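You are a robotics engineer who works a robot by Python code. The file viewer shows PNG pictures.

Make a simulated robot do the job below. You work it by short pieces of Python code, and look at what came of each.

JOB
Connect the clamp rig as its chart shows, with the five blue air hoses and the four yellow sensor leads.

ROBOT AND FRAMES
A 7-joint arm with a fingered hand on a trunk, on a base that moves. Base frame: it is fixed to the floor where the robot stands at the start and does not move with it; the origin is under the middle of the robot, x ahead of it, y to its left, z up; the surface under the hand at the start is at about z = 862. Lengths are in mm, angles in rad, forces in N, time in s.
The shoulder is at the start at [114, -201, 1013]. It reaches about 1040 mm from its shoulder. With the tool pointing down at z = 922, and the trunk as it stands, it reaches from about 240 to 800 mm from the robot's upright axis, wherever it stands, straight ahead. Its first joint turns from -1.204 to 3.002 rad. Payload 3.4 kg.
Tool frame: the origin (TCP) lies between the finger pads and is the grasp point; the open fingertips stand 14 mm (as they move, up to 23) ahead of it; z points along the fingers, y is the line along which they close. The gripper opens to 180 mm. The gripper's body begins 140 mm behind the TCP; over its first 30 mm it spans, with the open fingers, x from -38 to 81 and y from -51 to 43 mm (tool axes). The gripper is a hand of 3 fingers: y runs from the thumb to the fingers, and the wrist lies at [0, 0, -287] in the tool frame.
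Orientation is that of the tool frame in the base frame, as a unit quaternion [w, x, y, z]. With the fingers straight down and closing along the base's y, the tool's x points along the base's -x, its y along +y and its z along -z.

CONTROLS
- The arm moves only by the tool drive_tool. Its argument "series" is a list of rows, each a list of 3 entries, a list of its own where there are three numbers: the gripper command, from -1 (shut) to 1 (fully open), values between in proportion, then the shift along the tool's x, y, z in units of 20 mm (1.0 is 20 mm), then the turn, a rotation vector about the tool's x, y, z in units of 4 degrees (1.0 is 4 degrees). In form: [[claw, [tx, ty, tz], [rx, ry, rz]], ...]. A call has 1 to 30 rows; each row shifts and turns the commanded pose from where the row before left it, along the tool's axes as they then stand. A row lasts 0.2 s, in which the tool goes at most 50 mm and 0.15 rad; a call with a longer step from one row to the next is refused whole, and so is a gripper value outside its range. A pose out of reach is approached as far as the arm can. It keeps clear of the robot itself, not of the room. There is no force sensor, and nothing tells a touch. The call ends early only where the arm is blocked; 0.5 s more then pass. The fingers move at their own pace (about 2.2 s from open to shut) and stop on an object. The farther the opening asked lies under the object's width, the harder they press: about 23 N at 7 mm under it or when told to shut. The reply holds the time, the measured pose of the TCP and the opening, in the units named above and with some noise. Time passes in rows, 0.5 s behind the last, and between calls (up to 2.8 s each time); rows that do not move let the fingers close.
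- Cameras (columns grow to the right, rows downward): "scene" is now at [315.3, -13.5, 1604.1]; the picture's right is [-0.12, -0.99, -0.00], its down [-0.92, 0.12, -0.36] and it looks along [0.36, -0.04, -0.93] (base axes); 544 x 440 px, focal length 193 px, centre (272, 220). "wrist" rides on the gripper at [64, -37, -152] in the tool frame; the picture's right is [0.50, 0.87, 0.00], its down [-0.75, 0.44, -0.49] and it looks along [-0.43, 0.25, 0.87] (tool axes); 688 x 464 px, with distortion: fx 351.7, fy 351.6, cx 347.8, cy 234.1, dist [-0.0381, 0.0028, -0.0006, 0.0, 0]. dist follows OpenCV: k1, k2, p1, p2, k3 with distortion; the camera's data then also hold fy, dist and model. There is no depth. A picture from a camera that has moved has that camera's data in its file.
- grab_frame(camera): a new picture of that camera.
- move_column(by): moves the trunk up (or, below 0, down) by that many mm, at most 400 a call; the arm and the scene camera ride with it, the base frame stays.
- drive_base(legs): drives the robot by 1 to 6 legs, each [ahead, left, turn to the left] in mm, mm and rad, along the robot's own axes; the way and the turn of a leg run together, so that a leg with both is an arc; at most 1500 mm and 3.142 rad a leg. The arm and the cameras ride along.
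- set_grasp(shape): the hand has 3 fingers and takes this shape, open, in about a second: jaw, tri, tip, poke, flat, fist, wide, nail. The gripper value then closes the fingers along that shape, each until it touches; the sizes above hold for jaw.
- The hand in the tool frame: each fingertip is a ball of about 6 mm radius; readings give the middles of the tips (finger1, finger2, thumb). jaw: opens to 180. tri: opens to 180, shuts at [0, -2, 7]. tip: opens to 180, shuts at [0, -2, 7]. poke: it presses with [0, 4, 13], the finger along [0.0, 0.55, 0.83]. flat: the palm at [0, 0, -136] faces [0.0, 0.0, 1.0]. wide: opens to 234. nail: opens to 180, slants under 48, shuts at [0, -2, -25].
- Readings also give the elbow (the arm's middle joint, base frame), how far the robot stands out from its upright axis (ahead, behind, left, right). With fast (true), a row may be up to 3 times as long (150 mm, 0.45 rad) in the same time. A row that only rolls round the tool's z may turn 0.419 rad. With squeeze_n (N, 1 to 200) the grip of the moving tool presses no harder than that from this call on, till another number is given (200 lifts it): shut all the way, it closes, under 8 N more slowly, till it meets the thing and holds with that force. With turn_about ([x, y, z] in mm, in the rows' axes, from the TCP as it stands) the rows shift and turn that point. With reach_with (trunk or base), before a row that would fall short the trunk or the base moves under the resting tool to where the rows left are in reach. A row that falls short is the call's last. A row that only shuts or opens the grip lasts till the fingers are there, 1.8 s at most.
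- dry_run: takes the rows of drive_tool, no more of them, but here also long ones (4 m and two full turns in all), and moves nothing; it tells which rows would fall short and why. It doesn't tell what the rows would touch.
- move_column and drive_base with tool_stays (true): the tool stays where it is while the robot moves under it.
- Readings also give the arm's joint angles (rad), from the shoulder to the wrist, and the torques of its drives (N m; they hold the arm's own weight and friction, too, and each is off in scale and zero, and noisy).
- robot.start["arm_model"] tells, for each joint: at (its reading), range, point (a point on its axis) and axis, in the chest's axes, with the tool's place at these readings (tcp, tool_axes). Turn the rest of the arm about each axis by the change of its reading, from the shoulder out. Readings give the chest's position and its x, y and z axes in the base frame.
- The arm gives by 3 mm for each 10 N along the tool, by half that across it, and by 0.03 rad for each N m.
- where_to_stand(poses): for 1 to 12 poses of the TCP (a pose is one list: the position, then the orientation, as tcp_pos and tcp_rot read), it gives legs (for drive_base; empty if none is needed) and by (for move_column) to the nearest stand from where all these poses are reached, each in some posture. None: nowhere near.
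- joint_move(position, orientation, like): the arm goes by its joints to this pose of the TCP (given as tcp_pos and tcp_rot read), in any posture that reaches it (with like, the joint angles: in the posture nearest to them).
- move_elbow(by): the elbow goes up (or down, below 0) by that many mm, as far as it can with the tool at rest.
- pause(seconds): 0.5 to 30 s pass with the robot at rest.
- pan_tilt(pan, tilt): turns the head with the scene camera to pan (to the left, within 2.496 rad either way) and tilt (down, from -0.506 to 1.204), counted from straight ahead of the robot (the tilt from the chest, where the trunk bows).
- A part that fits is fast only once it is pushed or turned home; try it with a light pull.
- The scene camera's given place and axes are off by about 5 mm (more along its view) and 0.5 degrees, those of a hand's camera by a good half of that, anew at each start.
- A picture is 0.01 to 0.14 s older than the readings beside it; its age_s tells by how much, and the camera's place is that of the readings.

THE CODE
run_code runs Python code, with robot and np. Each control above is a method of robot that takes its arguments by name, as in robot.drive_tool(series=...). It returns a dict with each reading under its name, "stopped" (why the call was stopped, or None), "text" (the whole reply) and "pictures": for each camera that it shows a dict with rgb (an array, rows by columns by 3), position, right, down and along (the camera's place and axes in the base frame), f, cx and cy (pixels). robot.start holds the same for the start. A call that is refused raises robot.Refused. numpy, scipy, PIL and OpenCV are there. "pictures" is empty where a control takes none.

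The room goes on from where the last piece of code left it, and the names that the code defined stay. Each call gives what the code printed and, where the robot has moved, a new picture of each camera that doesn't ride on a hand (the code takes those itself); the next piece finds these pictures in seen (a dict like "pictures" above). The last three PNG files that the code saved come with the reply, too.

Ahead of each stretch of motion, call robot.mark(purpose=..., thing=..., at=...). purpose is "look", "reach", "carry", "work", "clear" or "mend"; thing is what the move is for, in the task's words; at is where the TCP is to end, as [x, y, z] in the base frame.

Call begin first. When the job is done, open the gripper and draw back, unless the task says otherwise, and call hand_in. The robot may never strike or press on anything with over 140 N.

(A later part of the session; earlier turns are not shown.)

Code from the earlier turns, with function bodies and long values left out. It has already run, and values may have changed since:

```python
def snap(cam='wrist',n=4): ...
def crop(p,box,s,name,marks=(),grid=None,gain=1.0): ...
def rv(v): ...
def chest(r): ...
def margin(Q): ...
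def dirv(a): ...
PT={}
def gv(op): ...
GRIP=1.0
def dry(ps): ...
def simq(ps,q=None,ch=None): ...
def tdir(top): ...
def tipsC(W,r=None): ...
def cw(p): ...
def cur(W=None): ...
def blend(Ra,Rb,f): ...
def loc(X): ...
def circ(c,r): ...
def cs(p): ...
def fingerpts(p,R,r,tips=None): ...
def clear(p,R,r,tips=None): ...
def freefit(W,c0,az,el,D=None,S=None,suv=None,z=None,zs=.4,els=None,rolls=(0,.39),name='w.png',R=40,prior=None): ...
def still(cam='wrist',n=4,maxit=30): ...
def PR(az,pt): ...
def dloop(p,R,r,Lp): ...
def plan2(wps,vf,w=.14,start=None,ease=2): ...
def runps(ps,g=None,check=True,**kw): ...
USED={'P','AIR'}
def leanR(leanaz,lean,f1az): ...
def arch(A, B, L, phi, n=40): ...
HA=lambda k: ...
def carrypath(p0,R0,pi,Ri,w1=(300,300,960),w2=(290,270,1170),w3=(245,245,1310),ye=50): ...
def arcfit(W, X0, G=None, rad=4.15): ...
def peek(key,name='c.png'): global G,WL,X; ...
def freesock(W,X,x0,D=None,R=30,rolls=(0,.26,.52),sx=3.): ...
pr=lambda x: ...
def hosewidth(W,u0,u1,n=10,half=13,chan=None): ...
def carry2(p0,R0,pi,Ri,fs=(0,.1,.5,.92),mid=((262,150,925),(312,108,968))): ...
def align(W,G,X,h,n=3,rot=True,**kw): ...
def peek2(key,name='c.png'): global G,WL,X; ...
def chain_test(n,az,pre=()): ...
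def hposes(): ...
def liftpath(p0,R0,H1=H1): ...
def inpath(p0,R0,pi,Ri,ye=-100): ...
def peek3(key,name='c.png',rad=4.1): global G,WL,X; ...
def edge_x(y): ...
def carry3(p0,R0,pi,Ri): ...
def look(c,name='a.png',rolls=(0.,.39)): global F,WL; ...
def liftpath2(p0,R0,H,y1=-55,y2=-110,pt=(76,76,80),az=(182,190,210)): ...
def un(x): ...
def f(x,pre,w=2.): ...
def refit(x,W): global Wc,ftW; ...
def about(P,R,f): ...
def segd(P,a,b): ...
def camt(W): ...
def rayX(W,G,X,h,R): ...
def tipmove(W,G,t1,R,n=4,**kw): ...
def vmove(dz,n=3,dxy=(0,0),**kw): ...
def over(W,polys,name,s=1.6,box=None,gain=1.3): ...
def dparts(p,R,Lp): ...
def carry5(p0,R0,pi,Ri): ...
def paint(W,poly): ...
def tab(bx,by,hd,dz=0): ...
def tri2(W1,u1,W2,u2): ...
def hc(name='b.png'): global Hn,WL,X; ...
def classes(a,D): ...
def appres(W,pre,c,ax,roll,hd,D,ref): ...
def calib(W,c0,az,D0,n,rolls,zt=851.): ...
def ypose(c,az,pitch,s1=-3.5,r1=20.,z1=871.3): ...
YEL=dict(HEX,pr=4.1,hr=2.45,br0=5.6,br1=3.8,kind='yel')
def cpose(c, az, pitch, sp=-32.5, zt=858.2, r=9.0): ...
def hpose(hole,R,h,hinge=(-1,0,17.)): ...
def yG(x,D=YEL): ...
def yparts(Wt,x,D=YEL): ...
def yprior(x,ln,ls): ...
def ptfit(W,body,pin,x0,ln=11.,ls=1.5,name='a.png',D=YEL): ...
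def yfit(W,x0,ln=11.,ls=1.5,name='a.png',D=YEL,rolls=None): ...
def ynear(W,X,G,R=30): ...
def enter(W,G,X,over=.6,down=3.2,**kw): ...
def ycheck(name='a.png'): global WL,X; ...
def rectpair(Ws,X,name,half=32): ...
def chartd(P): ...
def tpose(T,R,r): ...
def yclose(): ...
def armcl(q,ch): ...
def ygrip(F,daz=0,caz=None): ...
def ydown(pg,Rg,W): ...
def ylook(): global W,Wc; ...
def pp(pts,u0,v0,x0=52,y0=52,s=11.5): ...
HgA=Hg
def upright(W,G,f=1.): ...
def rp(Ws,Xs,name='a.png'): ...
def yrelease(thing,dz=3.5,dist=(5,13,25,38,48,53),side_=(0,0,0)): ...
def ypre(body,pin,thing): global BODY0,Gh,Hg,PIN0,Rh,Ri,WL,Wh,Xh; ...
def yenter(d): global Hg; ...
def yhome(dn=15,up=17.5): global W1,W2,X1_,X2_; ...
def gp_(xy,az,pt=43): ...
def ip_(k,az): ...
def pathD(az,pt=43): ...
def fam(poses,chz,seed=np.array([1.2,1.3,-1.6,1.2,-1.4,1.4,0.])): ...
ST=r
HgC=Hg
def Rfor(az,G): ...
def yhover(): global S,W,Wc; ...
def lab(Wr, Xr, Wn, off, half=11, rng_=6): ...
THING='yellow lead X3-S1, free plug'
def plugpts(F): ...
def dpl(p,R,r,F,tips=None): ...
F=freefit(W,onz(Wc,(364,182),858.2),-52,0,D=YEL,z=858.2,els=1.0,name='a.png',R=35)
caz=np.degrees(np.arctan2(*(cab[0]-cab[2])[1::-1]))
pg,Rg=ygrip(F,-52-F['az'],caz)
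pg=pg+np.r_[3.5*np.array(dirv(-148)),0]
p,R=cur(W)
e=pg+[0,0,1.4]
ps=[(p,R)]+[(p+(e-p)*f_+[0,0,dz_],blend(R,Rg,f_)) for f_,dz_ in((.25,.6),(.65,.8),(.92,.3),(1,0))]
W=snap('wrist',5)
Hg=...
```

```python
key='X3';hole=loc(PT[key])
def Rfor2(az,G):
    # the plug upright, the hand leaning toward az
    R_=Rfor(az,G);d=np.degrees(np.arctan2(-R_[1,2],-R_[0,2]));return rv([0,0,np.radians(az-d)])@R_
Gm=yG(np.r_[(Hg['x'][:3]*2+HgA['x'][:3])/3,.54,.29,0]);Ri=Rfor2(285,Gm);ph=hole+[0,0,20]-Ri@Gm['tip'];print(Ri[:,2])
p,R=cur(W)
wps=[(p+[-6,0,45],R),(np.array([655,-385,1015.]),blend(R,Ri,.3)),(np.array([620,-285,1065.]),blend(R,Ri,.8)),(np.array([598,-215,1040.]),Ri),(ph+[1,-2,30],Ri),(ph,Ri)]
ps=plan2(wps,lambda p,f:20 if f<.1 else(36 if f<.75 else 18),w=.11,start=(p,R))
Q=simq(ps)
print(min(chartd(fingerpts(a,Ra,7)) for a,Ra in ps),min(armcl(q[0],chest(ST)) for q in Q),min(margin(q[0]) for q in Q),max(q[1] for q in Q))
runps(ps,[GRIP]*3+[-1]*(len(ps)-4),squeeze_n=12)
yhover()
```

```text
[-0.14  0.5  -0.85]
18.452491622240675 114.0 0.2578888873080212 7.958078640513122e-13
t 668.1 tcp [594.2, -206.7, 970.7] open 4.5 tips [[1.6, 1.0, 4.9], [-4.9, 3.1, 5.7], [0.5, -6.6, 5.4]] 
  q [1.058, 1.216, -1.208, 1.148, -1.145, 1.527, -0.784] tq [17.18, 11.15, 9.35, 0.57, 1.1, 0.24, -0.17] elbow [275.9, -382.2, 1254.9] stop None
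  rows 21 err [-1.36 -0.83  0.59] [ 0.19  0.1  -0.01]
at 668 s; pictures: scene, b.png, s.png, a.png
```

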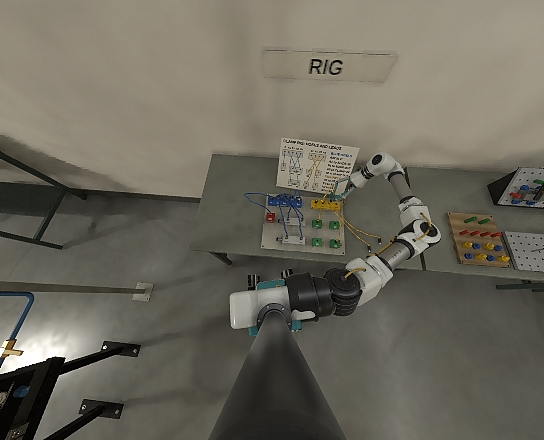

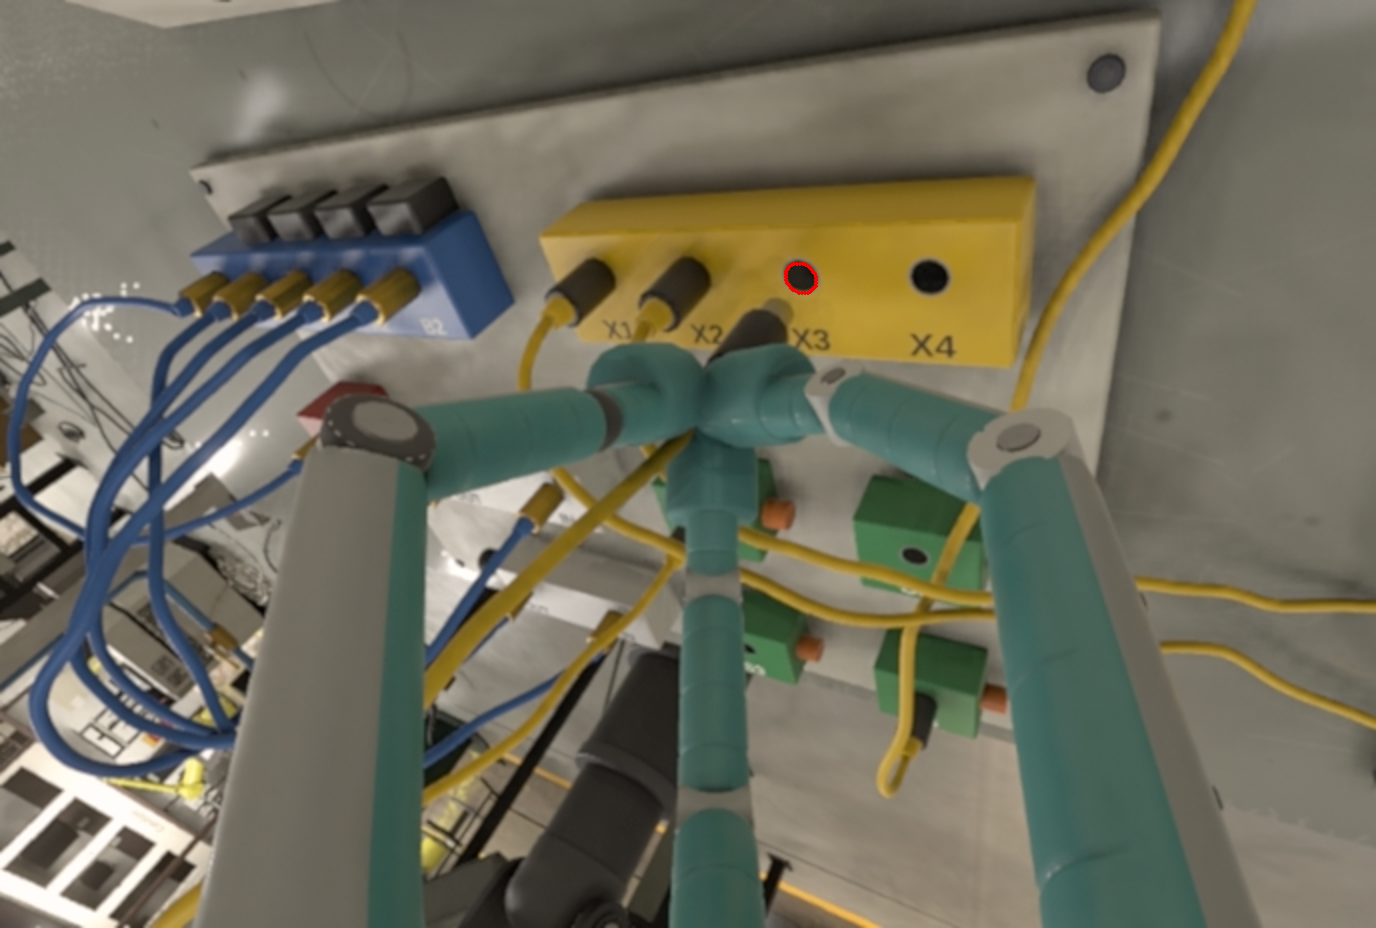

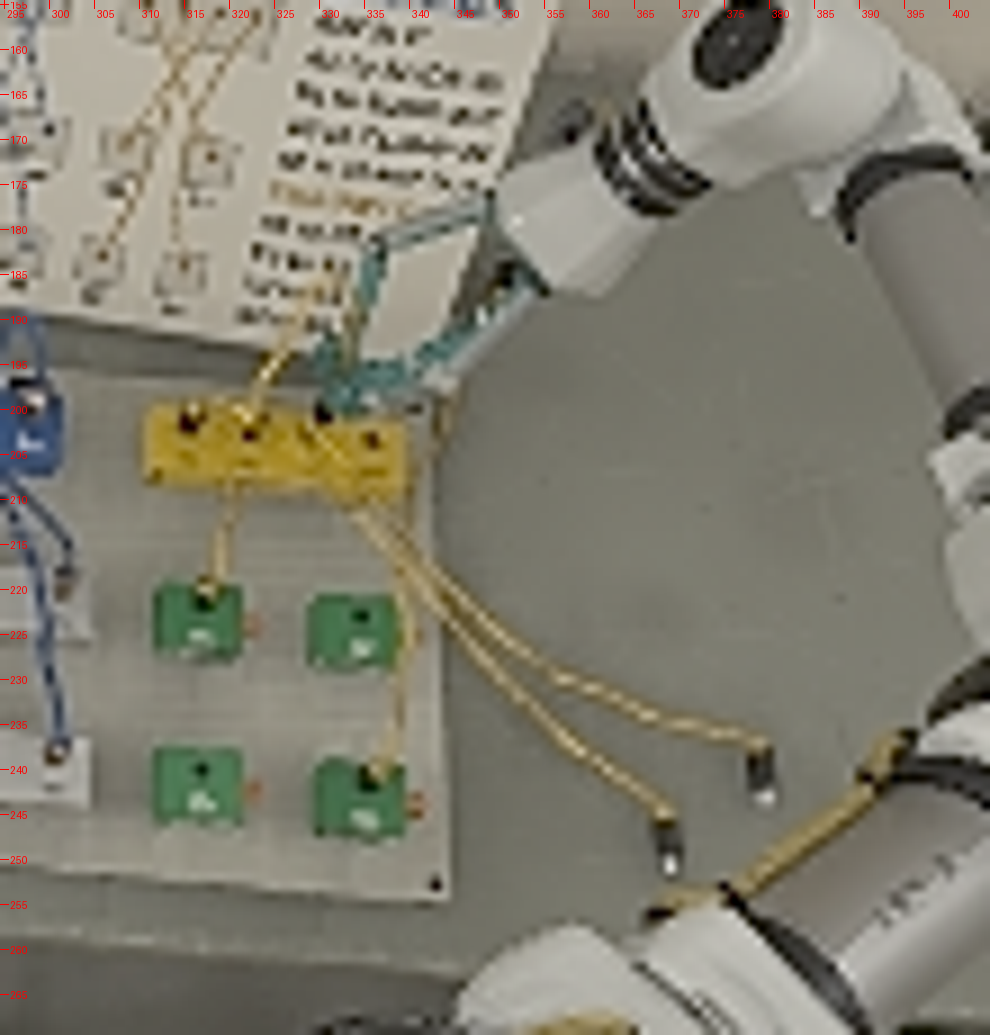

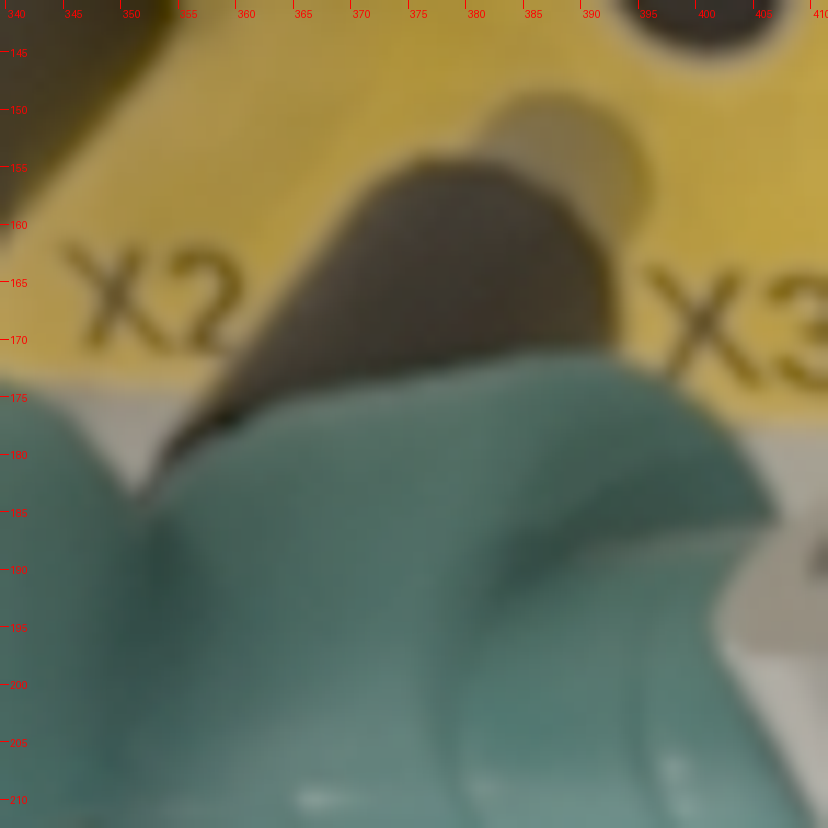

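```python
ypre([(165,440),(205,395),(255,335),(305,265),(355,198),(395,165),(440,152),(490,160),(540,180),(585,218),(614,270),(620,325)],[(475,128),(505,100),(545,88),(590,97),(628,125),(650,165),(652,205),(635,242)],'yellow lead X3-S1, push the plug into X3')
```

```text
[ 593.73 -199.86  892.59] 5.284035719467414 36 [ 0.67 -0.14  0.  ]
fit [ 1.49  1.08 15.18  0.6   0.29 -0.19] 3.53 axis [0.5  0.24 0.83] base axis [ 0.03 -0.03 -1.  ] tip [ 594.49 -201.63  913.38]
[-0.16  0.53 -0.83]
t 669.5 tcp [599.2, -211.3, 957.3] open 4.4 tips [[1.6, 1.0, 4.9], [-4.9, 3.1, 5.7], [0.5, -6.6, 5.4]] 
  q [1.047, 1.176, -1.213, 1.063, -1.131, 1.55, -0.833] tq [17.56, 11.25, 8.9, 0.29, 1.12, 0.28, -0.15] elbow [289.1, -373.9, 1248.1] stop None
track [ 1.   -0.75  0.  ] F [0. 0. 0.]
tip-hole [ 4.6  -3.99  6.86] axis [ 0.01 -0.01 -1.  ]
at 671 s; pictures: scene, b.png, a.png
```

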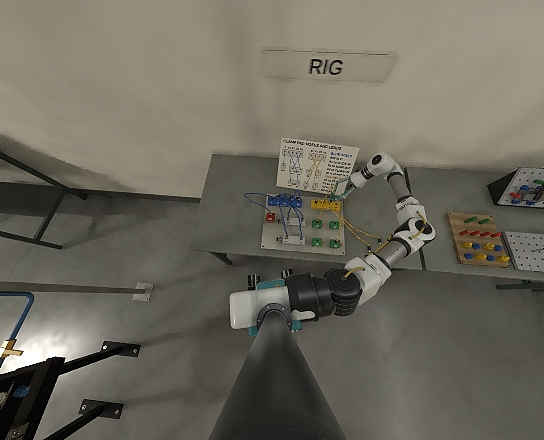

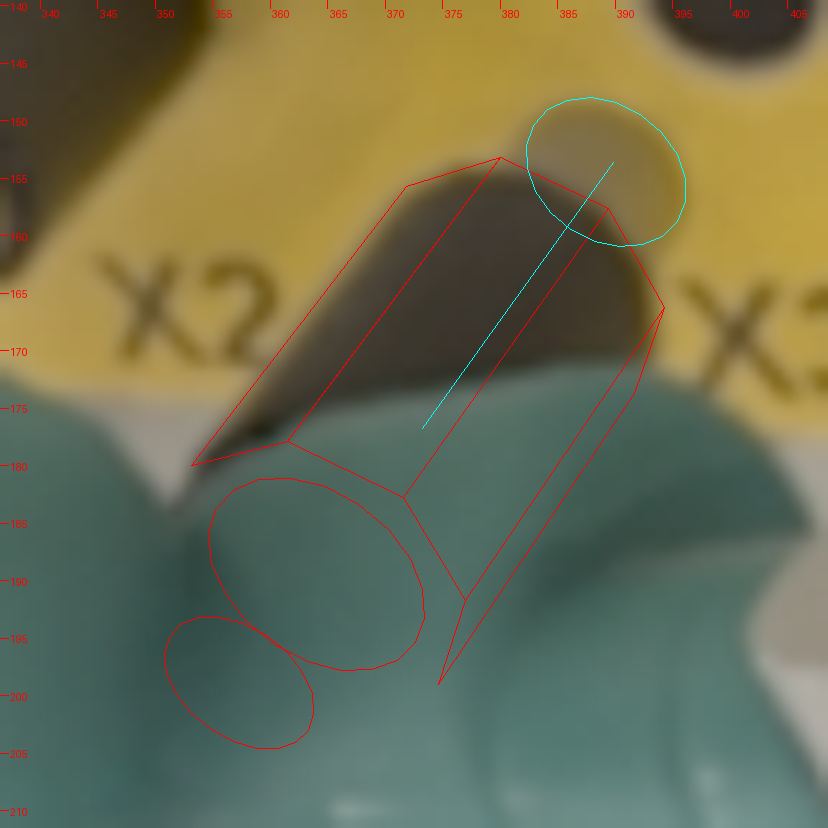

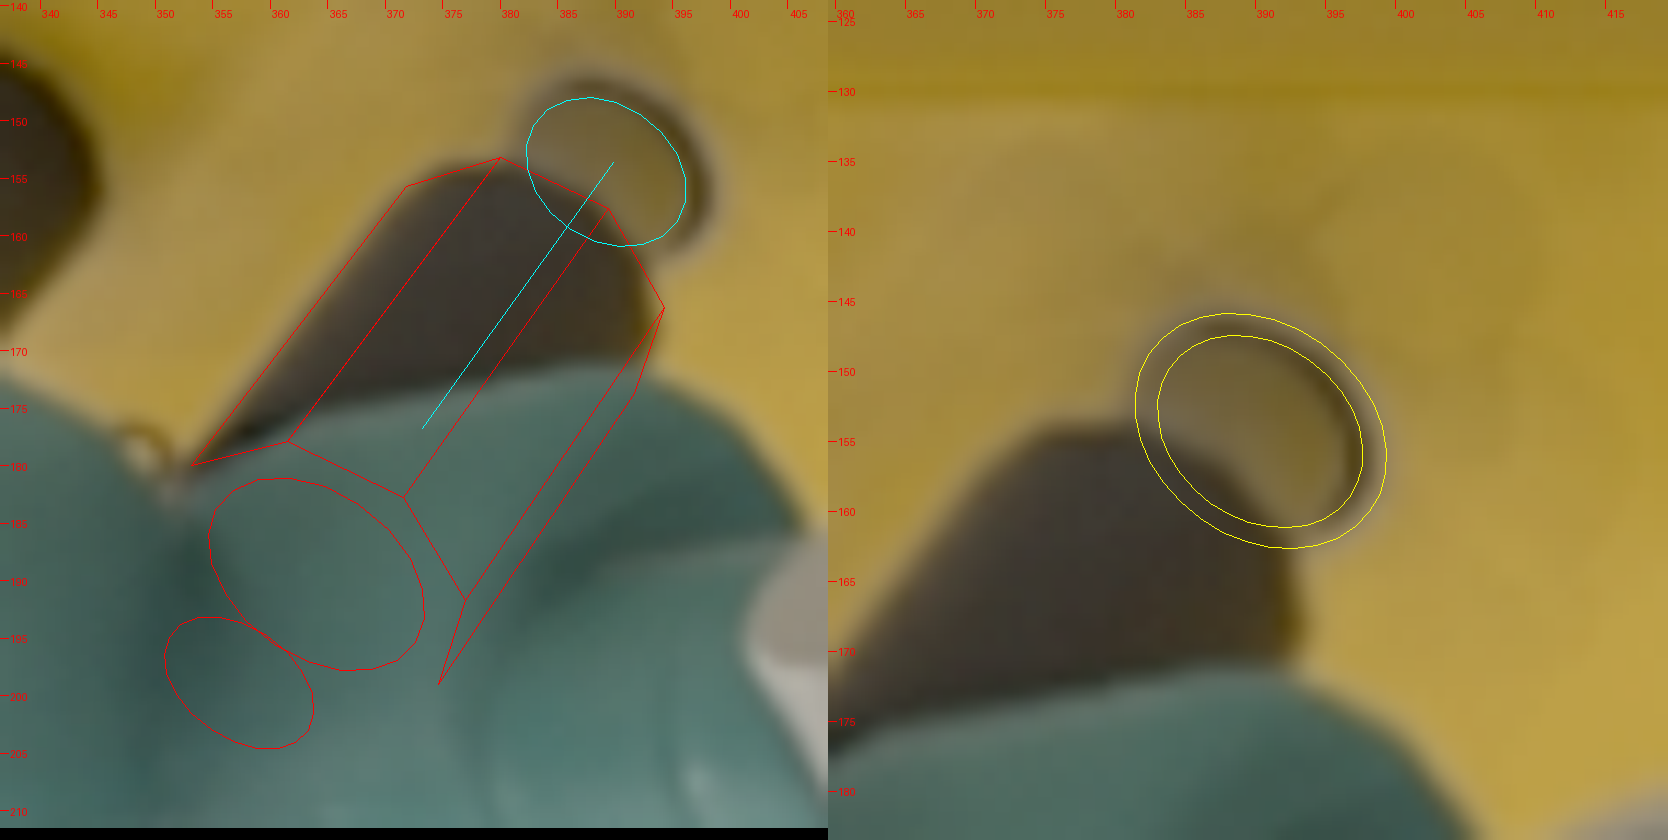

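```python
yenter(np.array([0,0.]))
```

```text
fit [ 1.49  1.08 15.18  0.6   0.29  0.6 ] 3.53 axis [0.5  0.24 0.83] base axis [ 0.01 -0.01 -1.  ] tip [ 599.33 -204.6   899.45]
t 672.0 tcp [593.8, -205.9, 947.0] open 4.5 tips [[1.6, 1.0, 4.9], [-4.9, 3.1, 5.7], [0.5, -6.6, 5.4]] 
  q [1.023, 1.183, -1.213, 1.086, -1.126, 1.522, -0.831] tq [16.21, 11.32, 8.24, 0.25, 0.69, 0.18, -0.19] elbow [281.5, -375.3, 1245.8] stop None
track [-0.75 -0.25  0.  ] F [0.11 0.12 2.02]
tip-hole [-0.7   0.1  -2.93] axis [ 0.01 -0.   -1.  ]
at 672 s; pictures: scene, b.png, a.png
```

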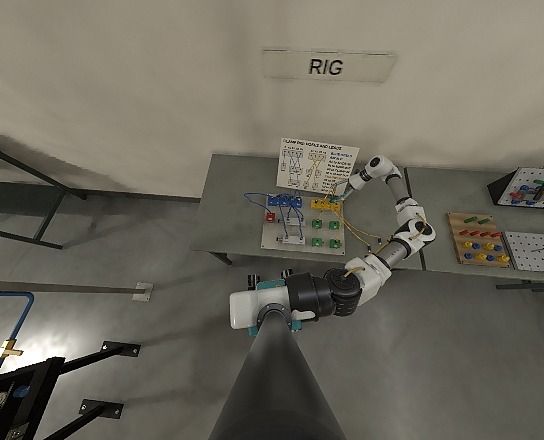

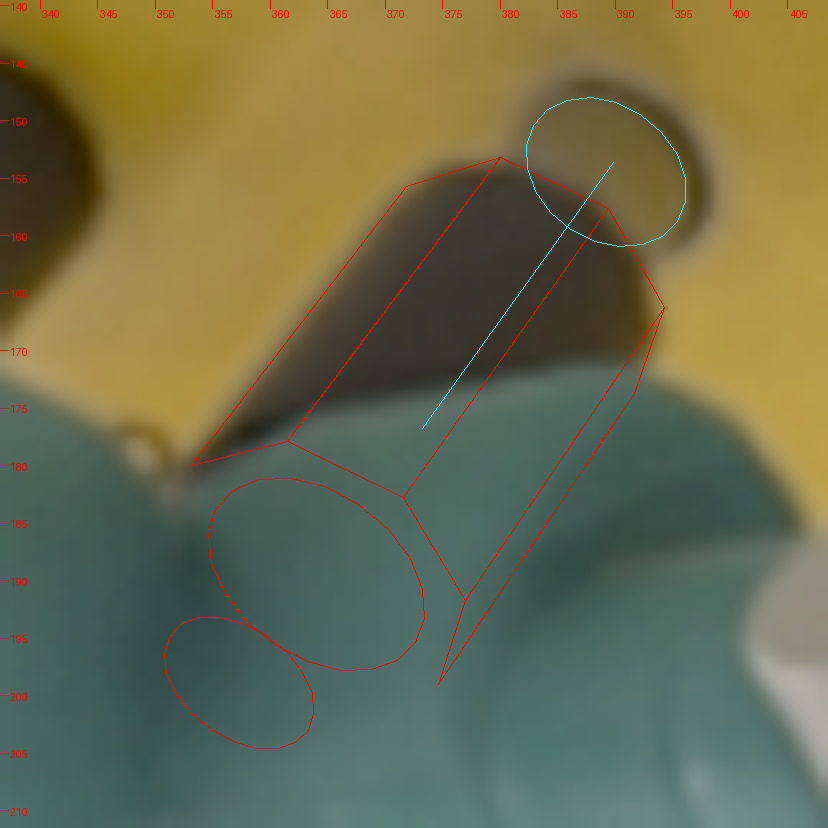

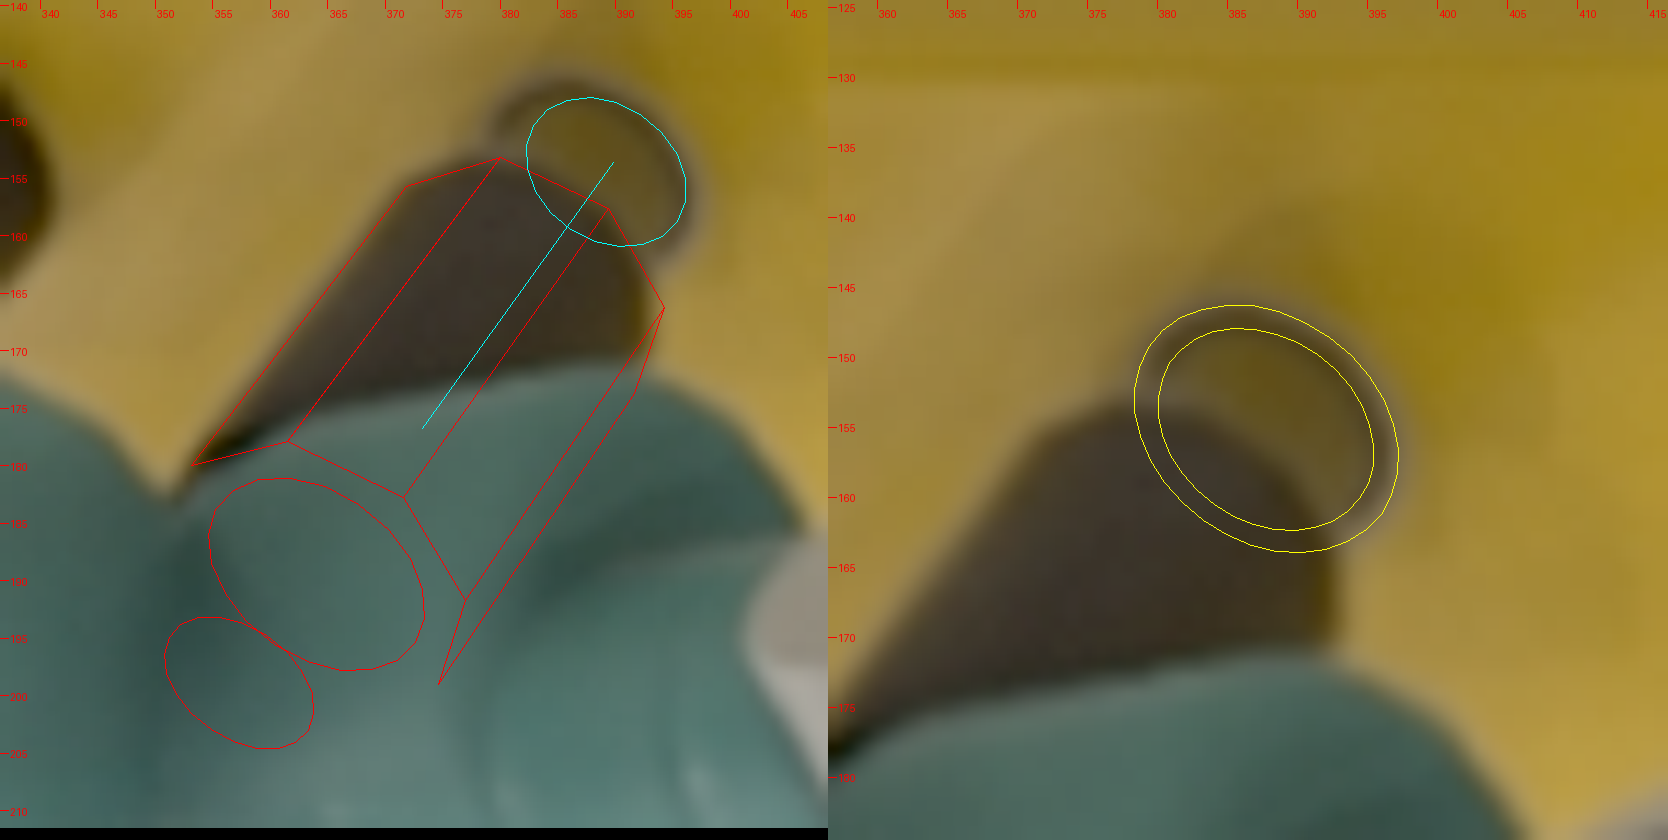

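```python
vmove(-7,3,squeeze_n=20);ycheck()
```

```text
t 672.9 tcp [596.4, -205.3, 942.3] open 5.1 tips [[1.6, 1.0, 4.9], [-4.9, 3.1, 5.7], [0.5, -6.6, 5.4]] 
  q [1.044, 1.178, -1.258, 1.07, -1.105, 1.506, -0.846] tq [15.48, 9.74, 6.31, -0.52, -0.17, 0.12, -0.21] elbow [283.6, -377.6, 1247.1] stop None
track [-0.5 -1.5  0. ] F [ 0.34 -0.06  6.03]
tip-hole [ 0.82  0.46 -8.49] axis [ 0.01 -0.   -1.  ]
at 673 s; pictures: scene, a.png
```

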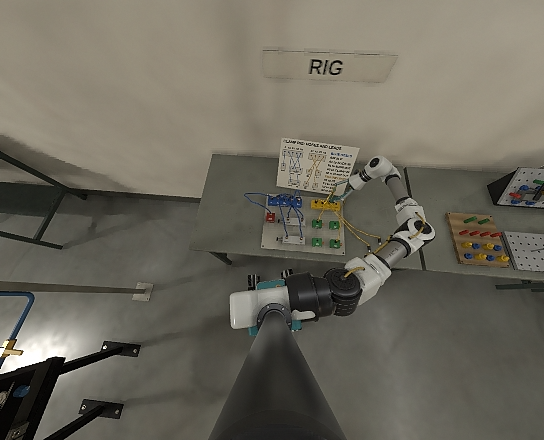

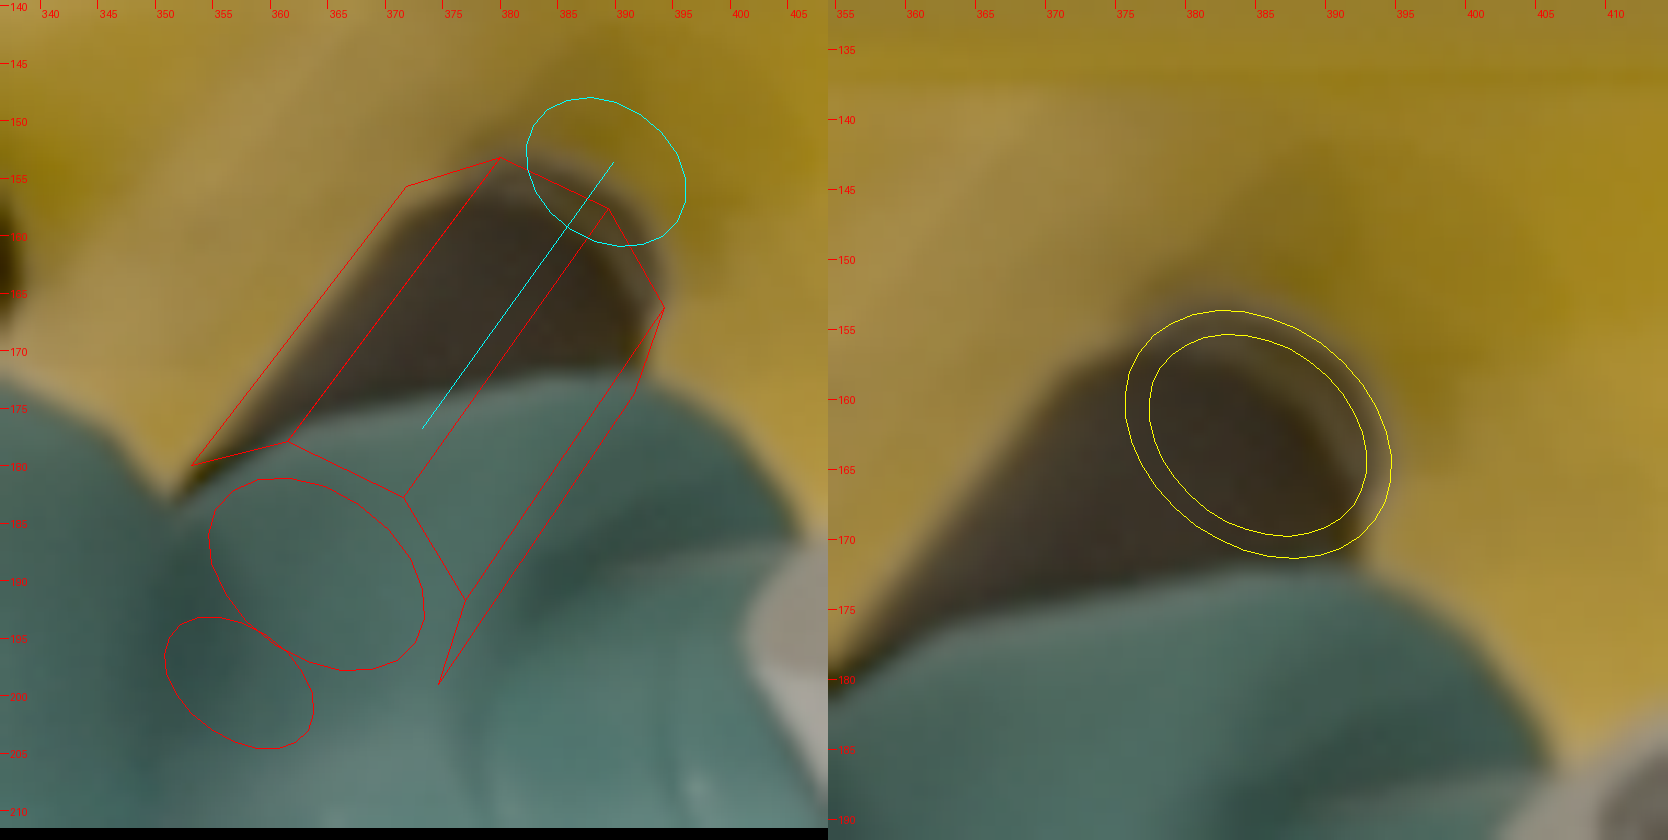

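```python
yhome(14.5,17.5)
```

```text
t 674.2 tcp [595.4, -206.5, 934.7] open 5.8 tips [[1.5, -0.3, 4.6], [-5.4, 2.0, 5.9], [0.5, -6.6, 5.4]] 
  q [1.026, 1.168, -1.258, 1.051, -1.1, 1.496, -0.867] tq [10.14, 8.56, 3.32, -0.94, -1.78, -0.78, -0.19] elbow [285.2, -371.7, 1243.8] stop None
push [-0.59 -0.94 15.72] [  0.89   0.45 -15.84]
t 675.8 tcp [596.5, -206.6, 940.1] open 4.8 tips [[1.1, 1.6, 5.8], [-4.8, 2.8, 5.4], [0.2, -6.7, 5.5]] 
  q [1.037, 1.182, -1.255, 1.08, -1.11, 1.503, -0.841] tq [21.65, 11.03, 11.76, 0.69, 2.37, 0.81, -0.09] elbow [282.0, -373.5, 1248.1] stop None
pull [ 0.1  -0.09 -7.  ] [  0.05  -0.69 -10.31]
at 676 s; pictures: scene, a.png
```

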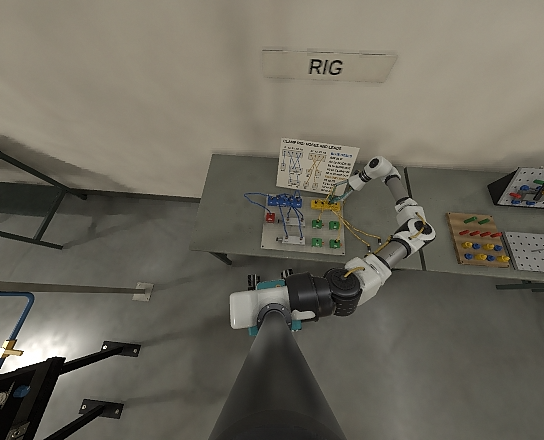

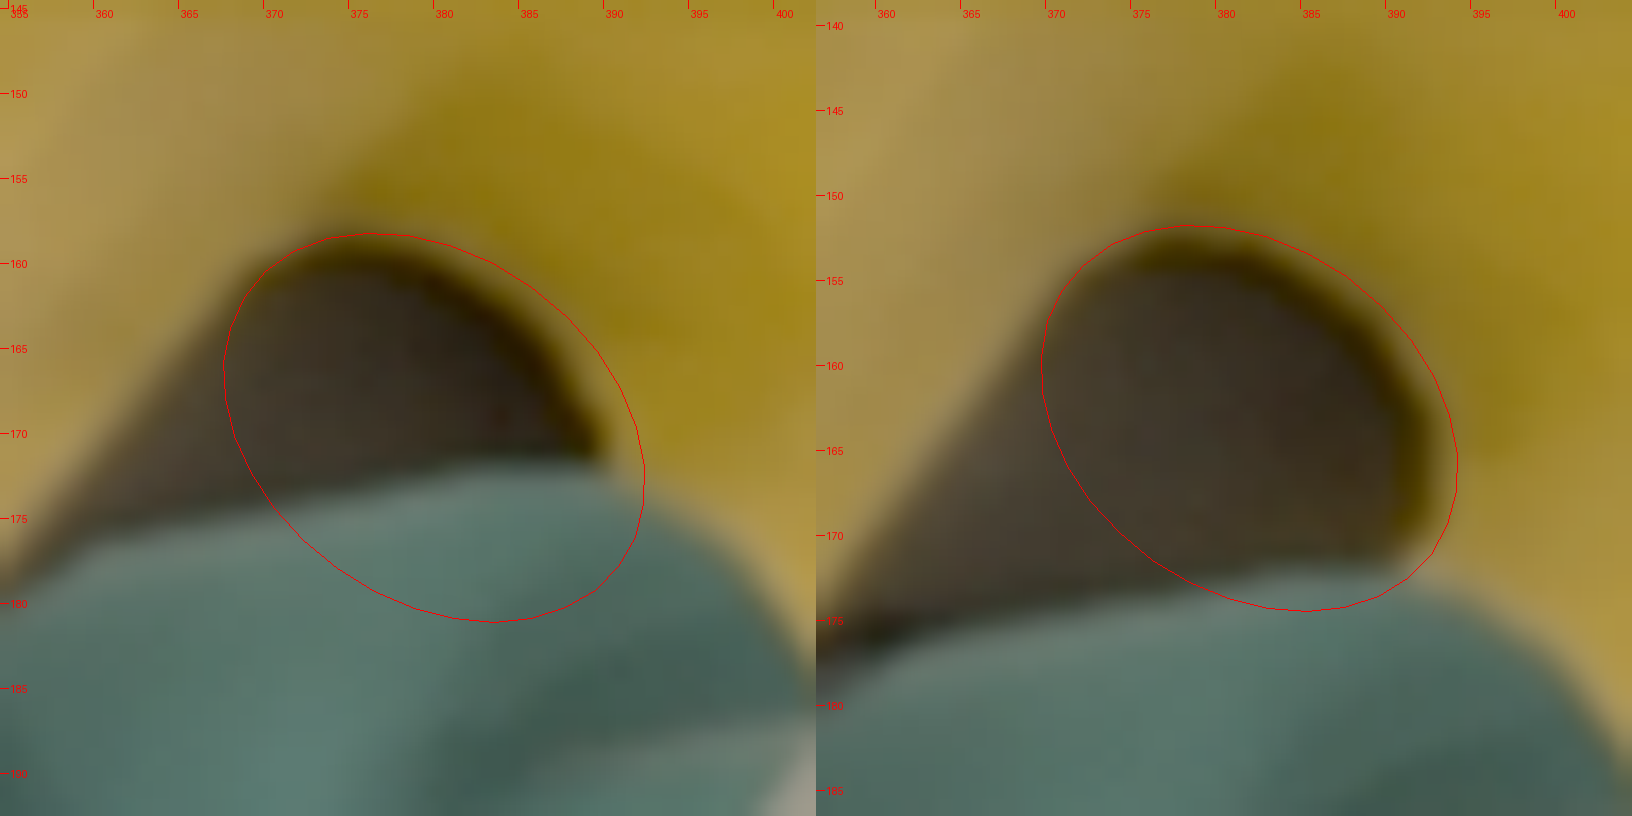

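```python
USED.add('X3')
yrelease('yellow lead X3-S1, plug in X3',dz=4,side_=(4,-16,-4))
W=still('wrist');Wc=cw(W);S=snap('scene',12)
over(Wc,[],'b.png',s=2)
crop(S,(295,155,405,270),9,None,gain=1.4,grid=5).save('s.png')
```

```text
t 678.2 tcp [606.9, -249.0, 978.0] open 23.9 tips [[15.6, 9.4, 7.0], [-16.0, 9.3, 6.9], [0.1, -17.4, 8.0]] 
  q [1.117, 1.173, -1.239, 0.939, -1.134, 1.637, -0.915] tq [17.56, 10.52, 8.1, 0.38, 1.15, 0.3, -0.18] elbow [293.8, -375.4, 1255.7] stop None
  rows 9 err [-1.86  1.31  1.48] [ 0.25  0.06 -0.16]
at 678 s; pictures: scene, b.png, s.png
```

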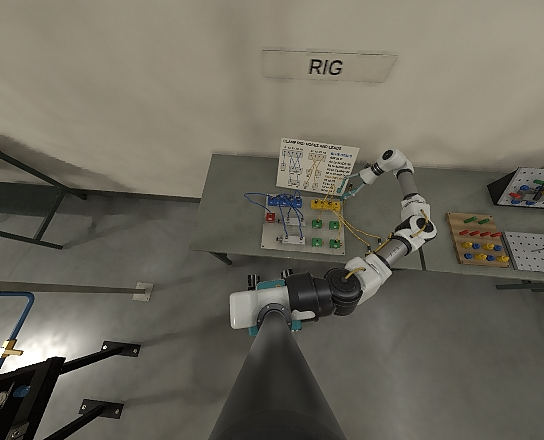

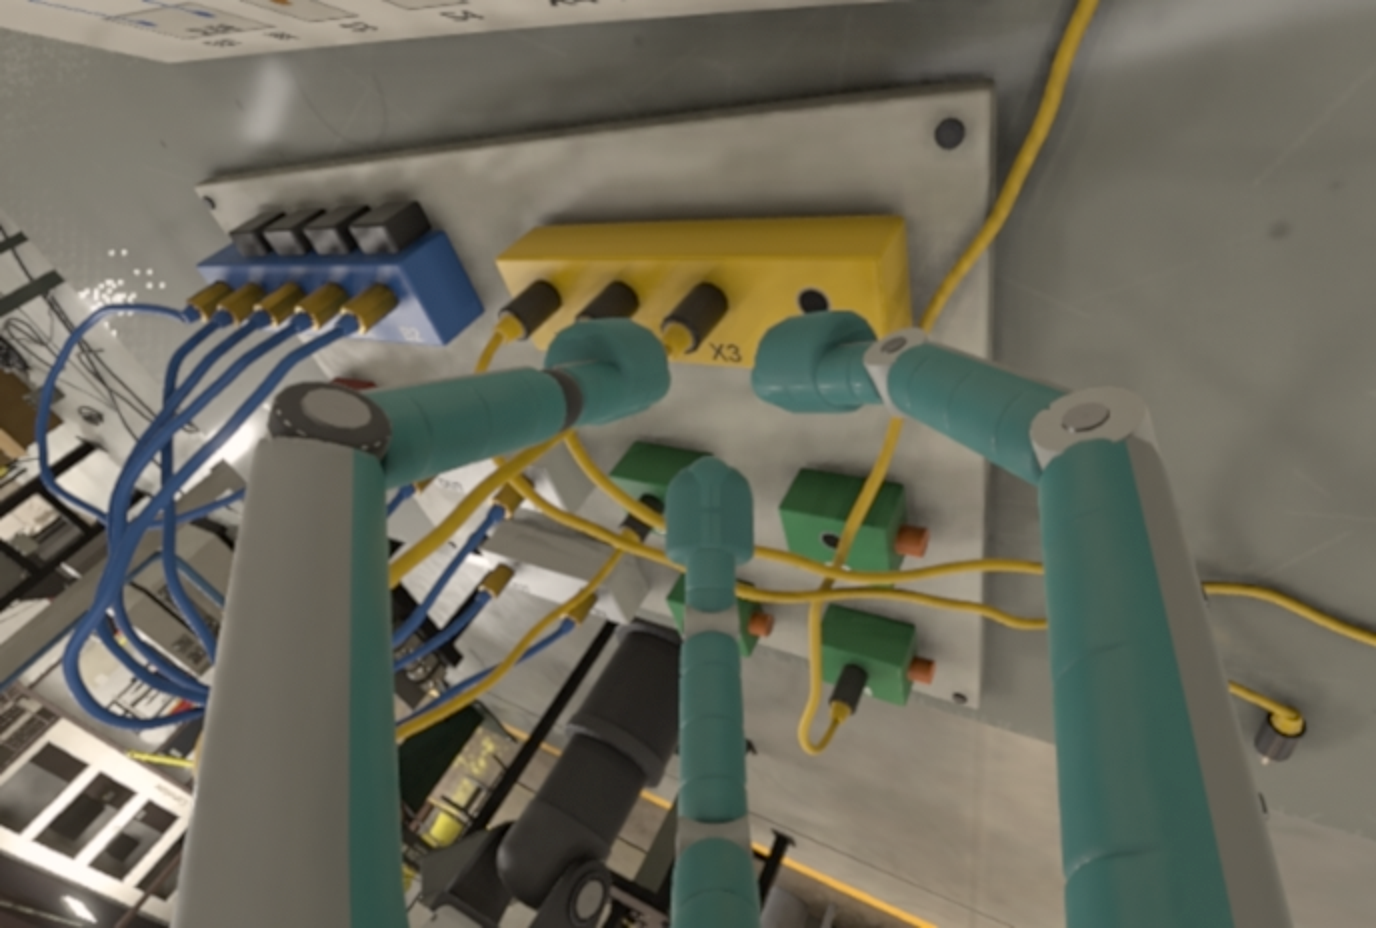

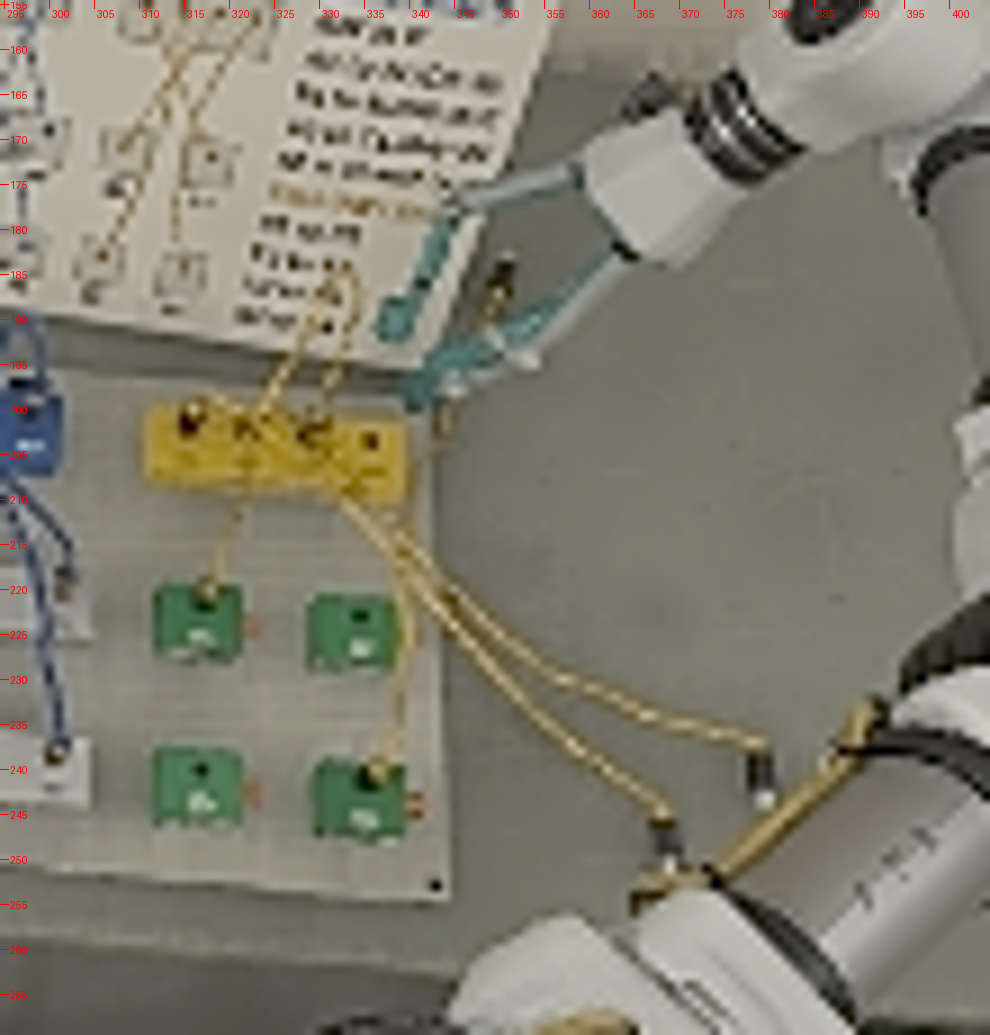

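```python
THING='yellow lead X2-S3, free plug'
AD=arch(loc(PT['X3'])+[0,0,32],loc(PT['S1'])+[0,0,32],425,0)
hC=np.array([391.5,-466.4]);azC=242
def lpose(h,az,s,lat,r,z=858.2,pt=43):
    # middle of the two lower fingertips at s ahead of and lat to the right of the hinge h
    R_=PR(az,pt);t=np.r_[np.array(h[:2])+s*np.array(dirv(az))+lat*np.array(dirv(az-90)),z]
    return t-R_@(-tdir('F1')*r/2+[0,0,7.3]),R_
pg,Rg=lpose(hC,azC,-22,5,23);p,R=cur(W)
wps=[(np.array([585,-310,1000.]),blend(R,Rg,.15)),(np.array([510,-390,985.]),blend(R,Rg,.55)),(pg+[25,10,62],blend(R,Rg,.95)),(pg+[4,5,32],Rg),(pg+[0,0,16],Rg)]
ps=plan2(wps,lambda p,f:40 if f<.8 else 16,w=.14,start=(p,R));Q=simq(ps)
for (a,Ra),(q,e,el_) in list(zip(ps,Q))[::2]+[(ps[-1],Q[-1])]: print('  ',a.round(0),q.round(2),round(e,1),clear(a,Ra,23),armcl(q,chest(ST)),dloop(a,Ra,23,AD))
print(dry(ps),len(ps))
```

```text
[ 608. -249.  978.] [ 1.14  1.15 -1.27  0.9  -1.12  1.64 -0.93] 0.0 {} 113.0 25.0
   [ 594. -282.  988.] [ 1.21  1.23 -1.34  1.   -1.2   1.62 -0.83] 0.0 {} 138.0 51.0
   [ 563. -332.  994.] [ 1.31  1.34 -1.4   1.18 -1.39  1.61 -0.61] 0.0 {} 176.0 97.0
   [ 530. -368.  988.] [ 1.36  1.41 -1.45  1.36 -1.6   1.62 -0.37] 0.0 {} 198.0 126.0
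   [ 494. -397.  974.] [ 1.37  1.44 -1.51  1.51 -1.81  1.67 -0.12] 0.0 {} 212.0 136.0
   [ 455. -419.  953.] [ 1.35  1.43 -1.58  1.62 -1.99  1.75  0.14] 0.0 {} 213.0 90.0
   [ 411. -439.  920.] [ 1.29  1.38 -1.7   1.65 -2.13  1.81  0.41] 0.0 {} 205.0 33.0
   [ 398. -445.  892.] [ 1.27  1.35 -1.77  1.63 -2.15  1.77  0.48] 0.0 {'table': 21.8} 198.0 32.0
   [ 396. -447.  888.] [ 1.27  1.35 -1.78  1.63 -2.15  1.75  0.48] 0.0 {'table': 17.0} 196.0 33.0
every row is in reach
fingertips at the last pose, as now bent (base frame): [[388.0, -464.0, 897.0], [382.0, -439.0, 876.0], [410.0, -454.0, 877.0]] 16
at 678 s; pictures: scene
```

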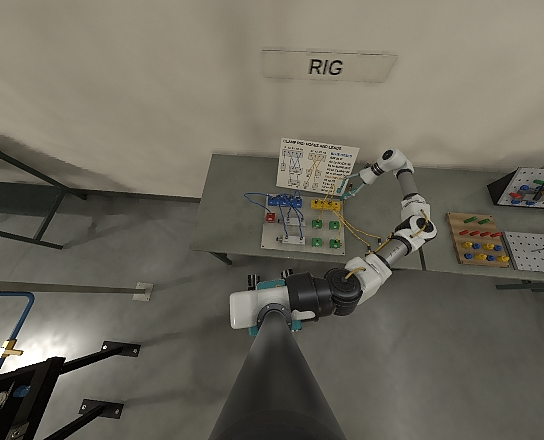

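```python
robot.mark(purpose='reach',thing=THING,at=pg.tolist())
runps(ps,gv(32),squeeze_n=12)
W=still('wrist');Wc=cw(W);tp=tipsC(W);print(tp.round(1))
over(Wc,[(circ([t[0],t[1],857],6.5),'lime') for t in tp[1:]],'b.png',s=2)
F=freefit(W,[372,-464,858.2],172,0,D=YEL,z=858.2,els=1.0,name='a.png',R=35)
```

```text
t 681.8 tcp [394.4, -447.9, 888.8] open 30.7 tips [[19.8, 10.9, 8.1], [-19.7, 10.8, 6.6], [0.4, -22.1, 8.5]] 
  q [1.012, 1.374, -1.473, 1.655, -2.206, 1.808, 0.456] tq [12.3, 10.81, 8.29, -0.09, 0.31, 0.6, -0.18] elbow [226.4, -409.7, 1273.8] stop None
  rows 15 err [-1.84 -1.06  1.21] [-0.06 -0.05  0.15]
[[ 387.2 -468.5  899.8]
 [ 381.3 -437.7  875.8]
 [ 414.4 -457.5  875.2]]
  fit [373.38, -468.45, 858.24, 174.88, -0.29, 0.27, 0.38, 1.16] 0.0645
  fit [373.36, -468.51, 858.26, 175.01, -0.17, 0.93, 0.58, 1.17] 0.0599
at 682 s; pictures: scene, b.png, a.png
```

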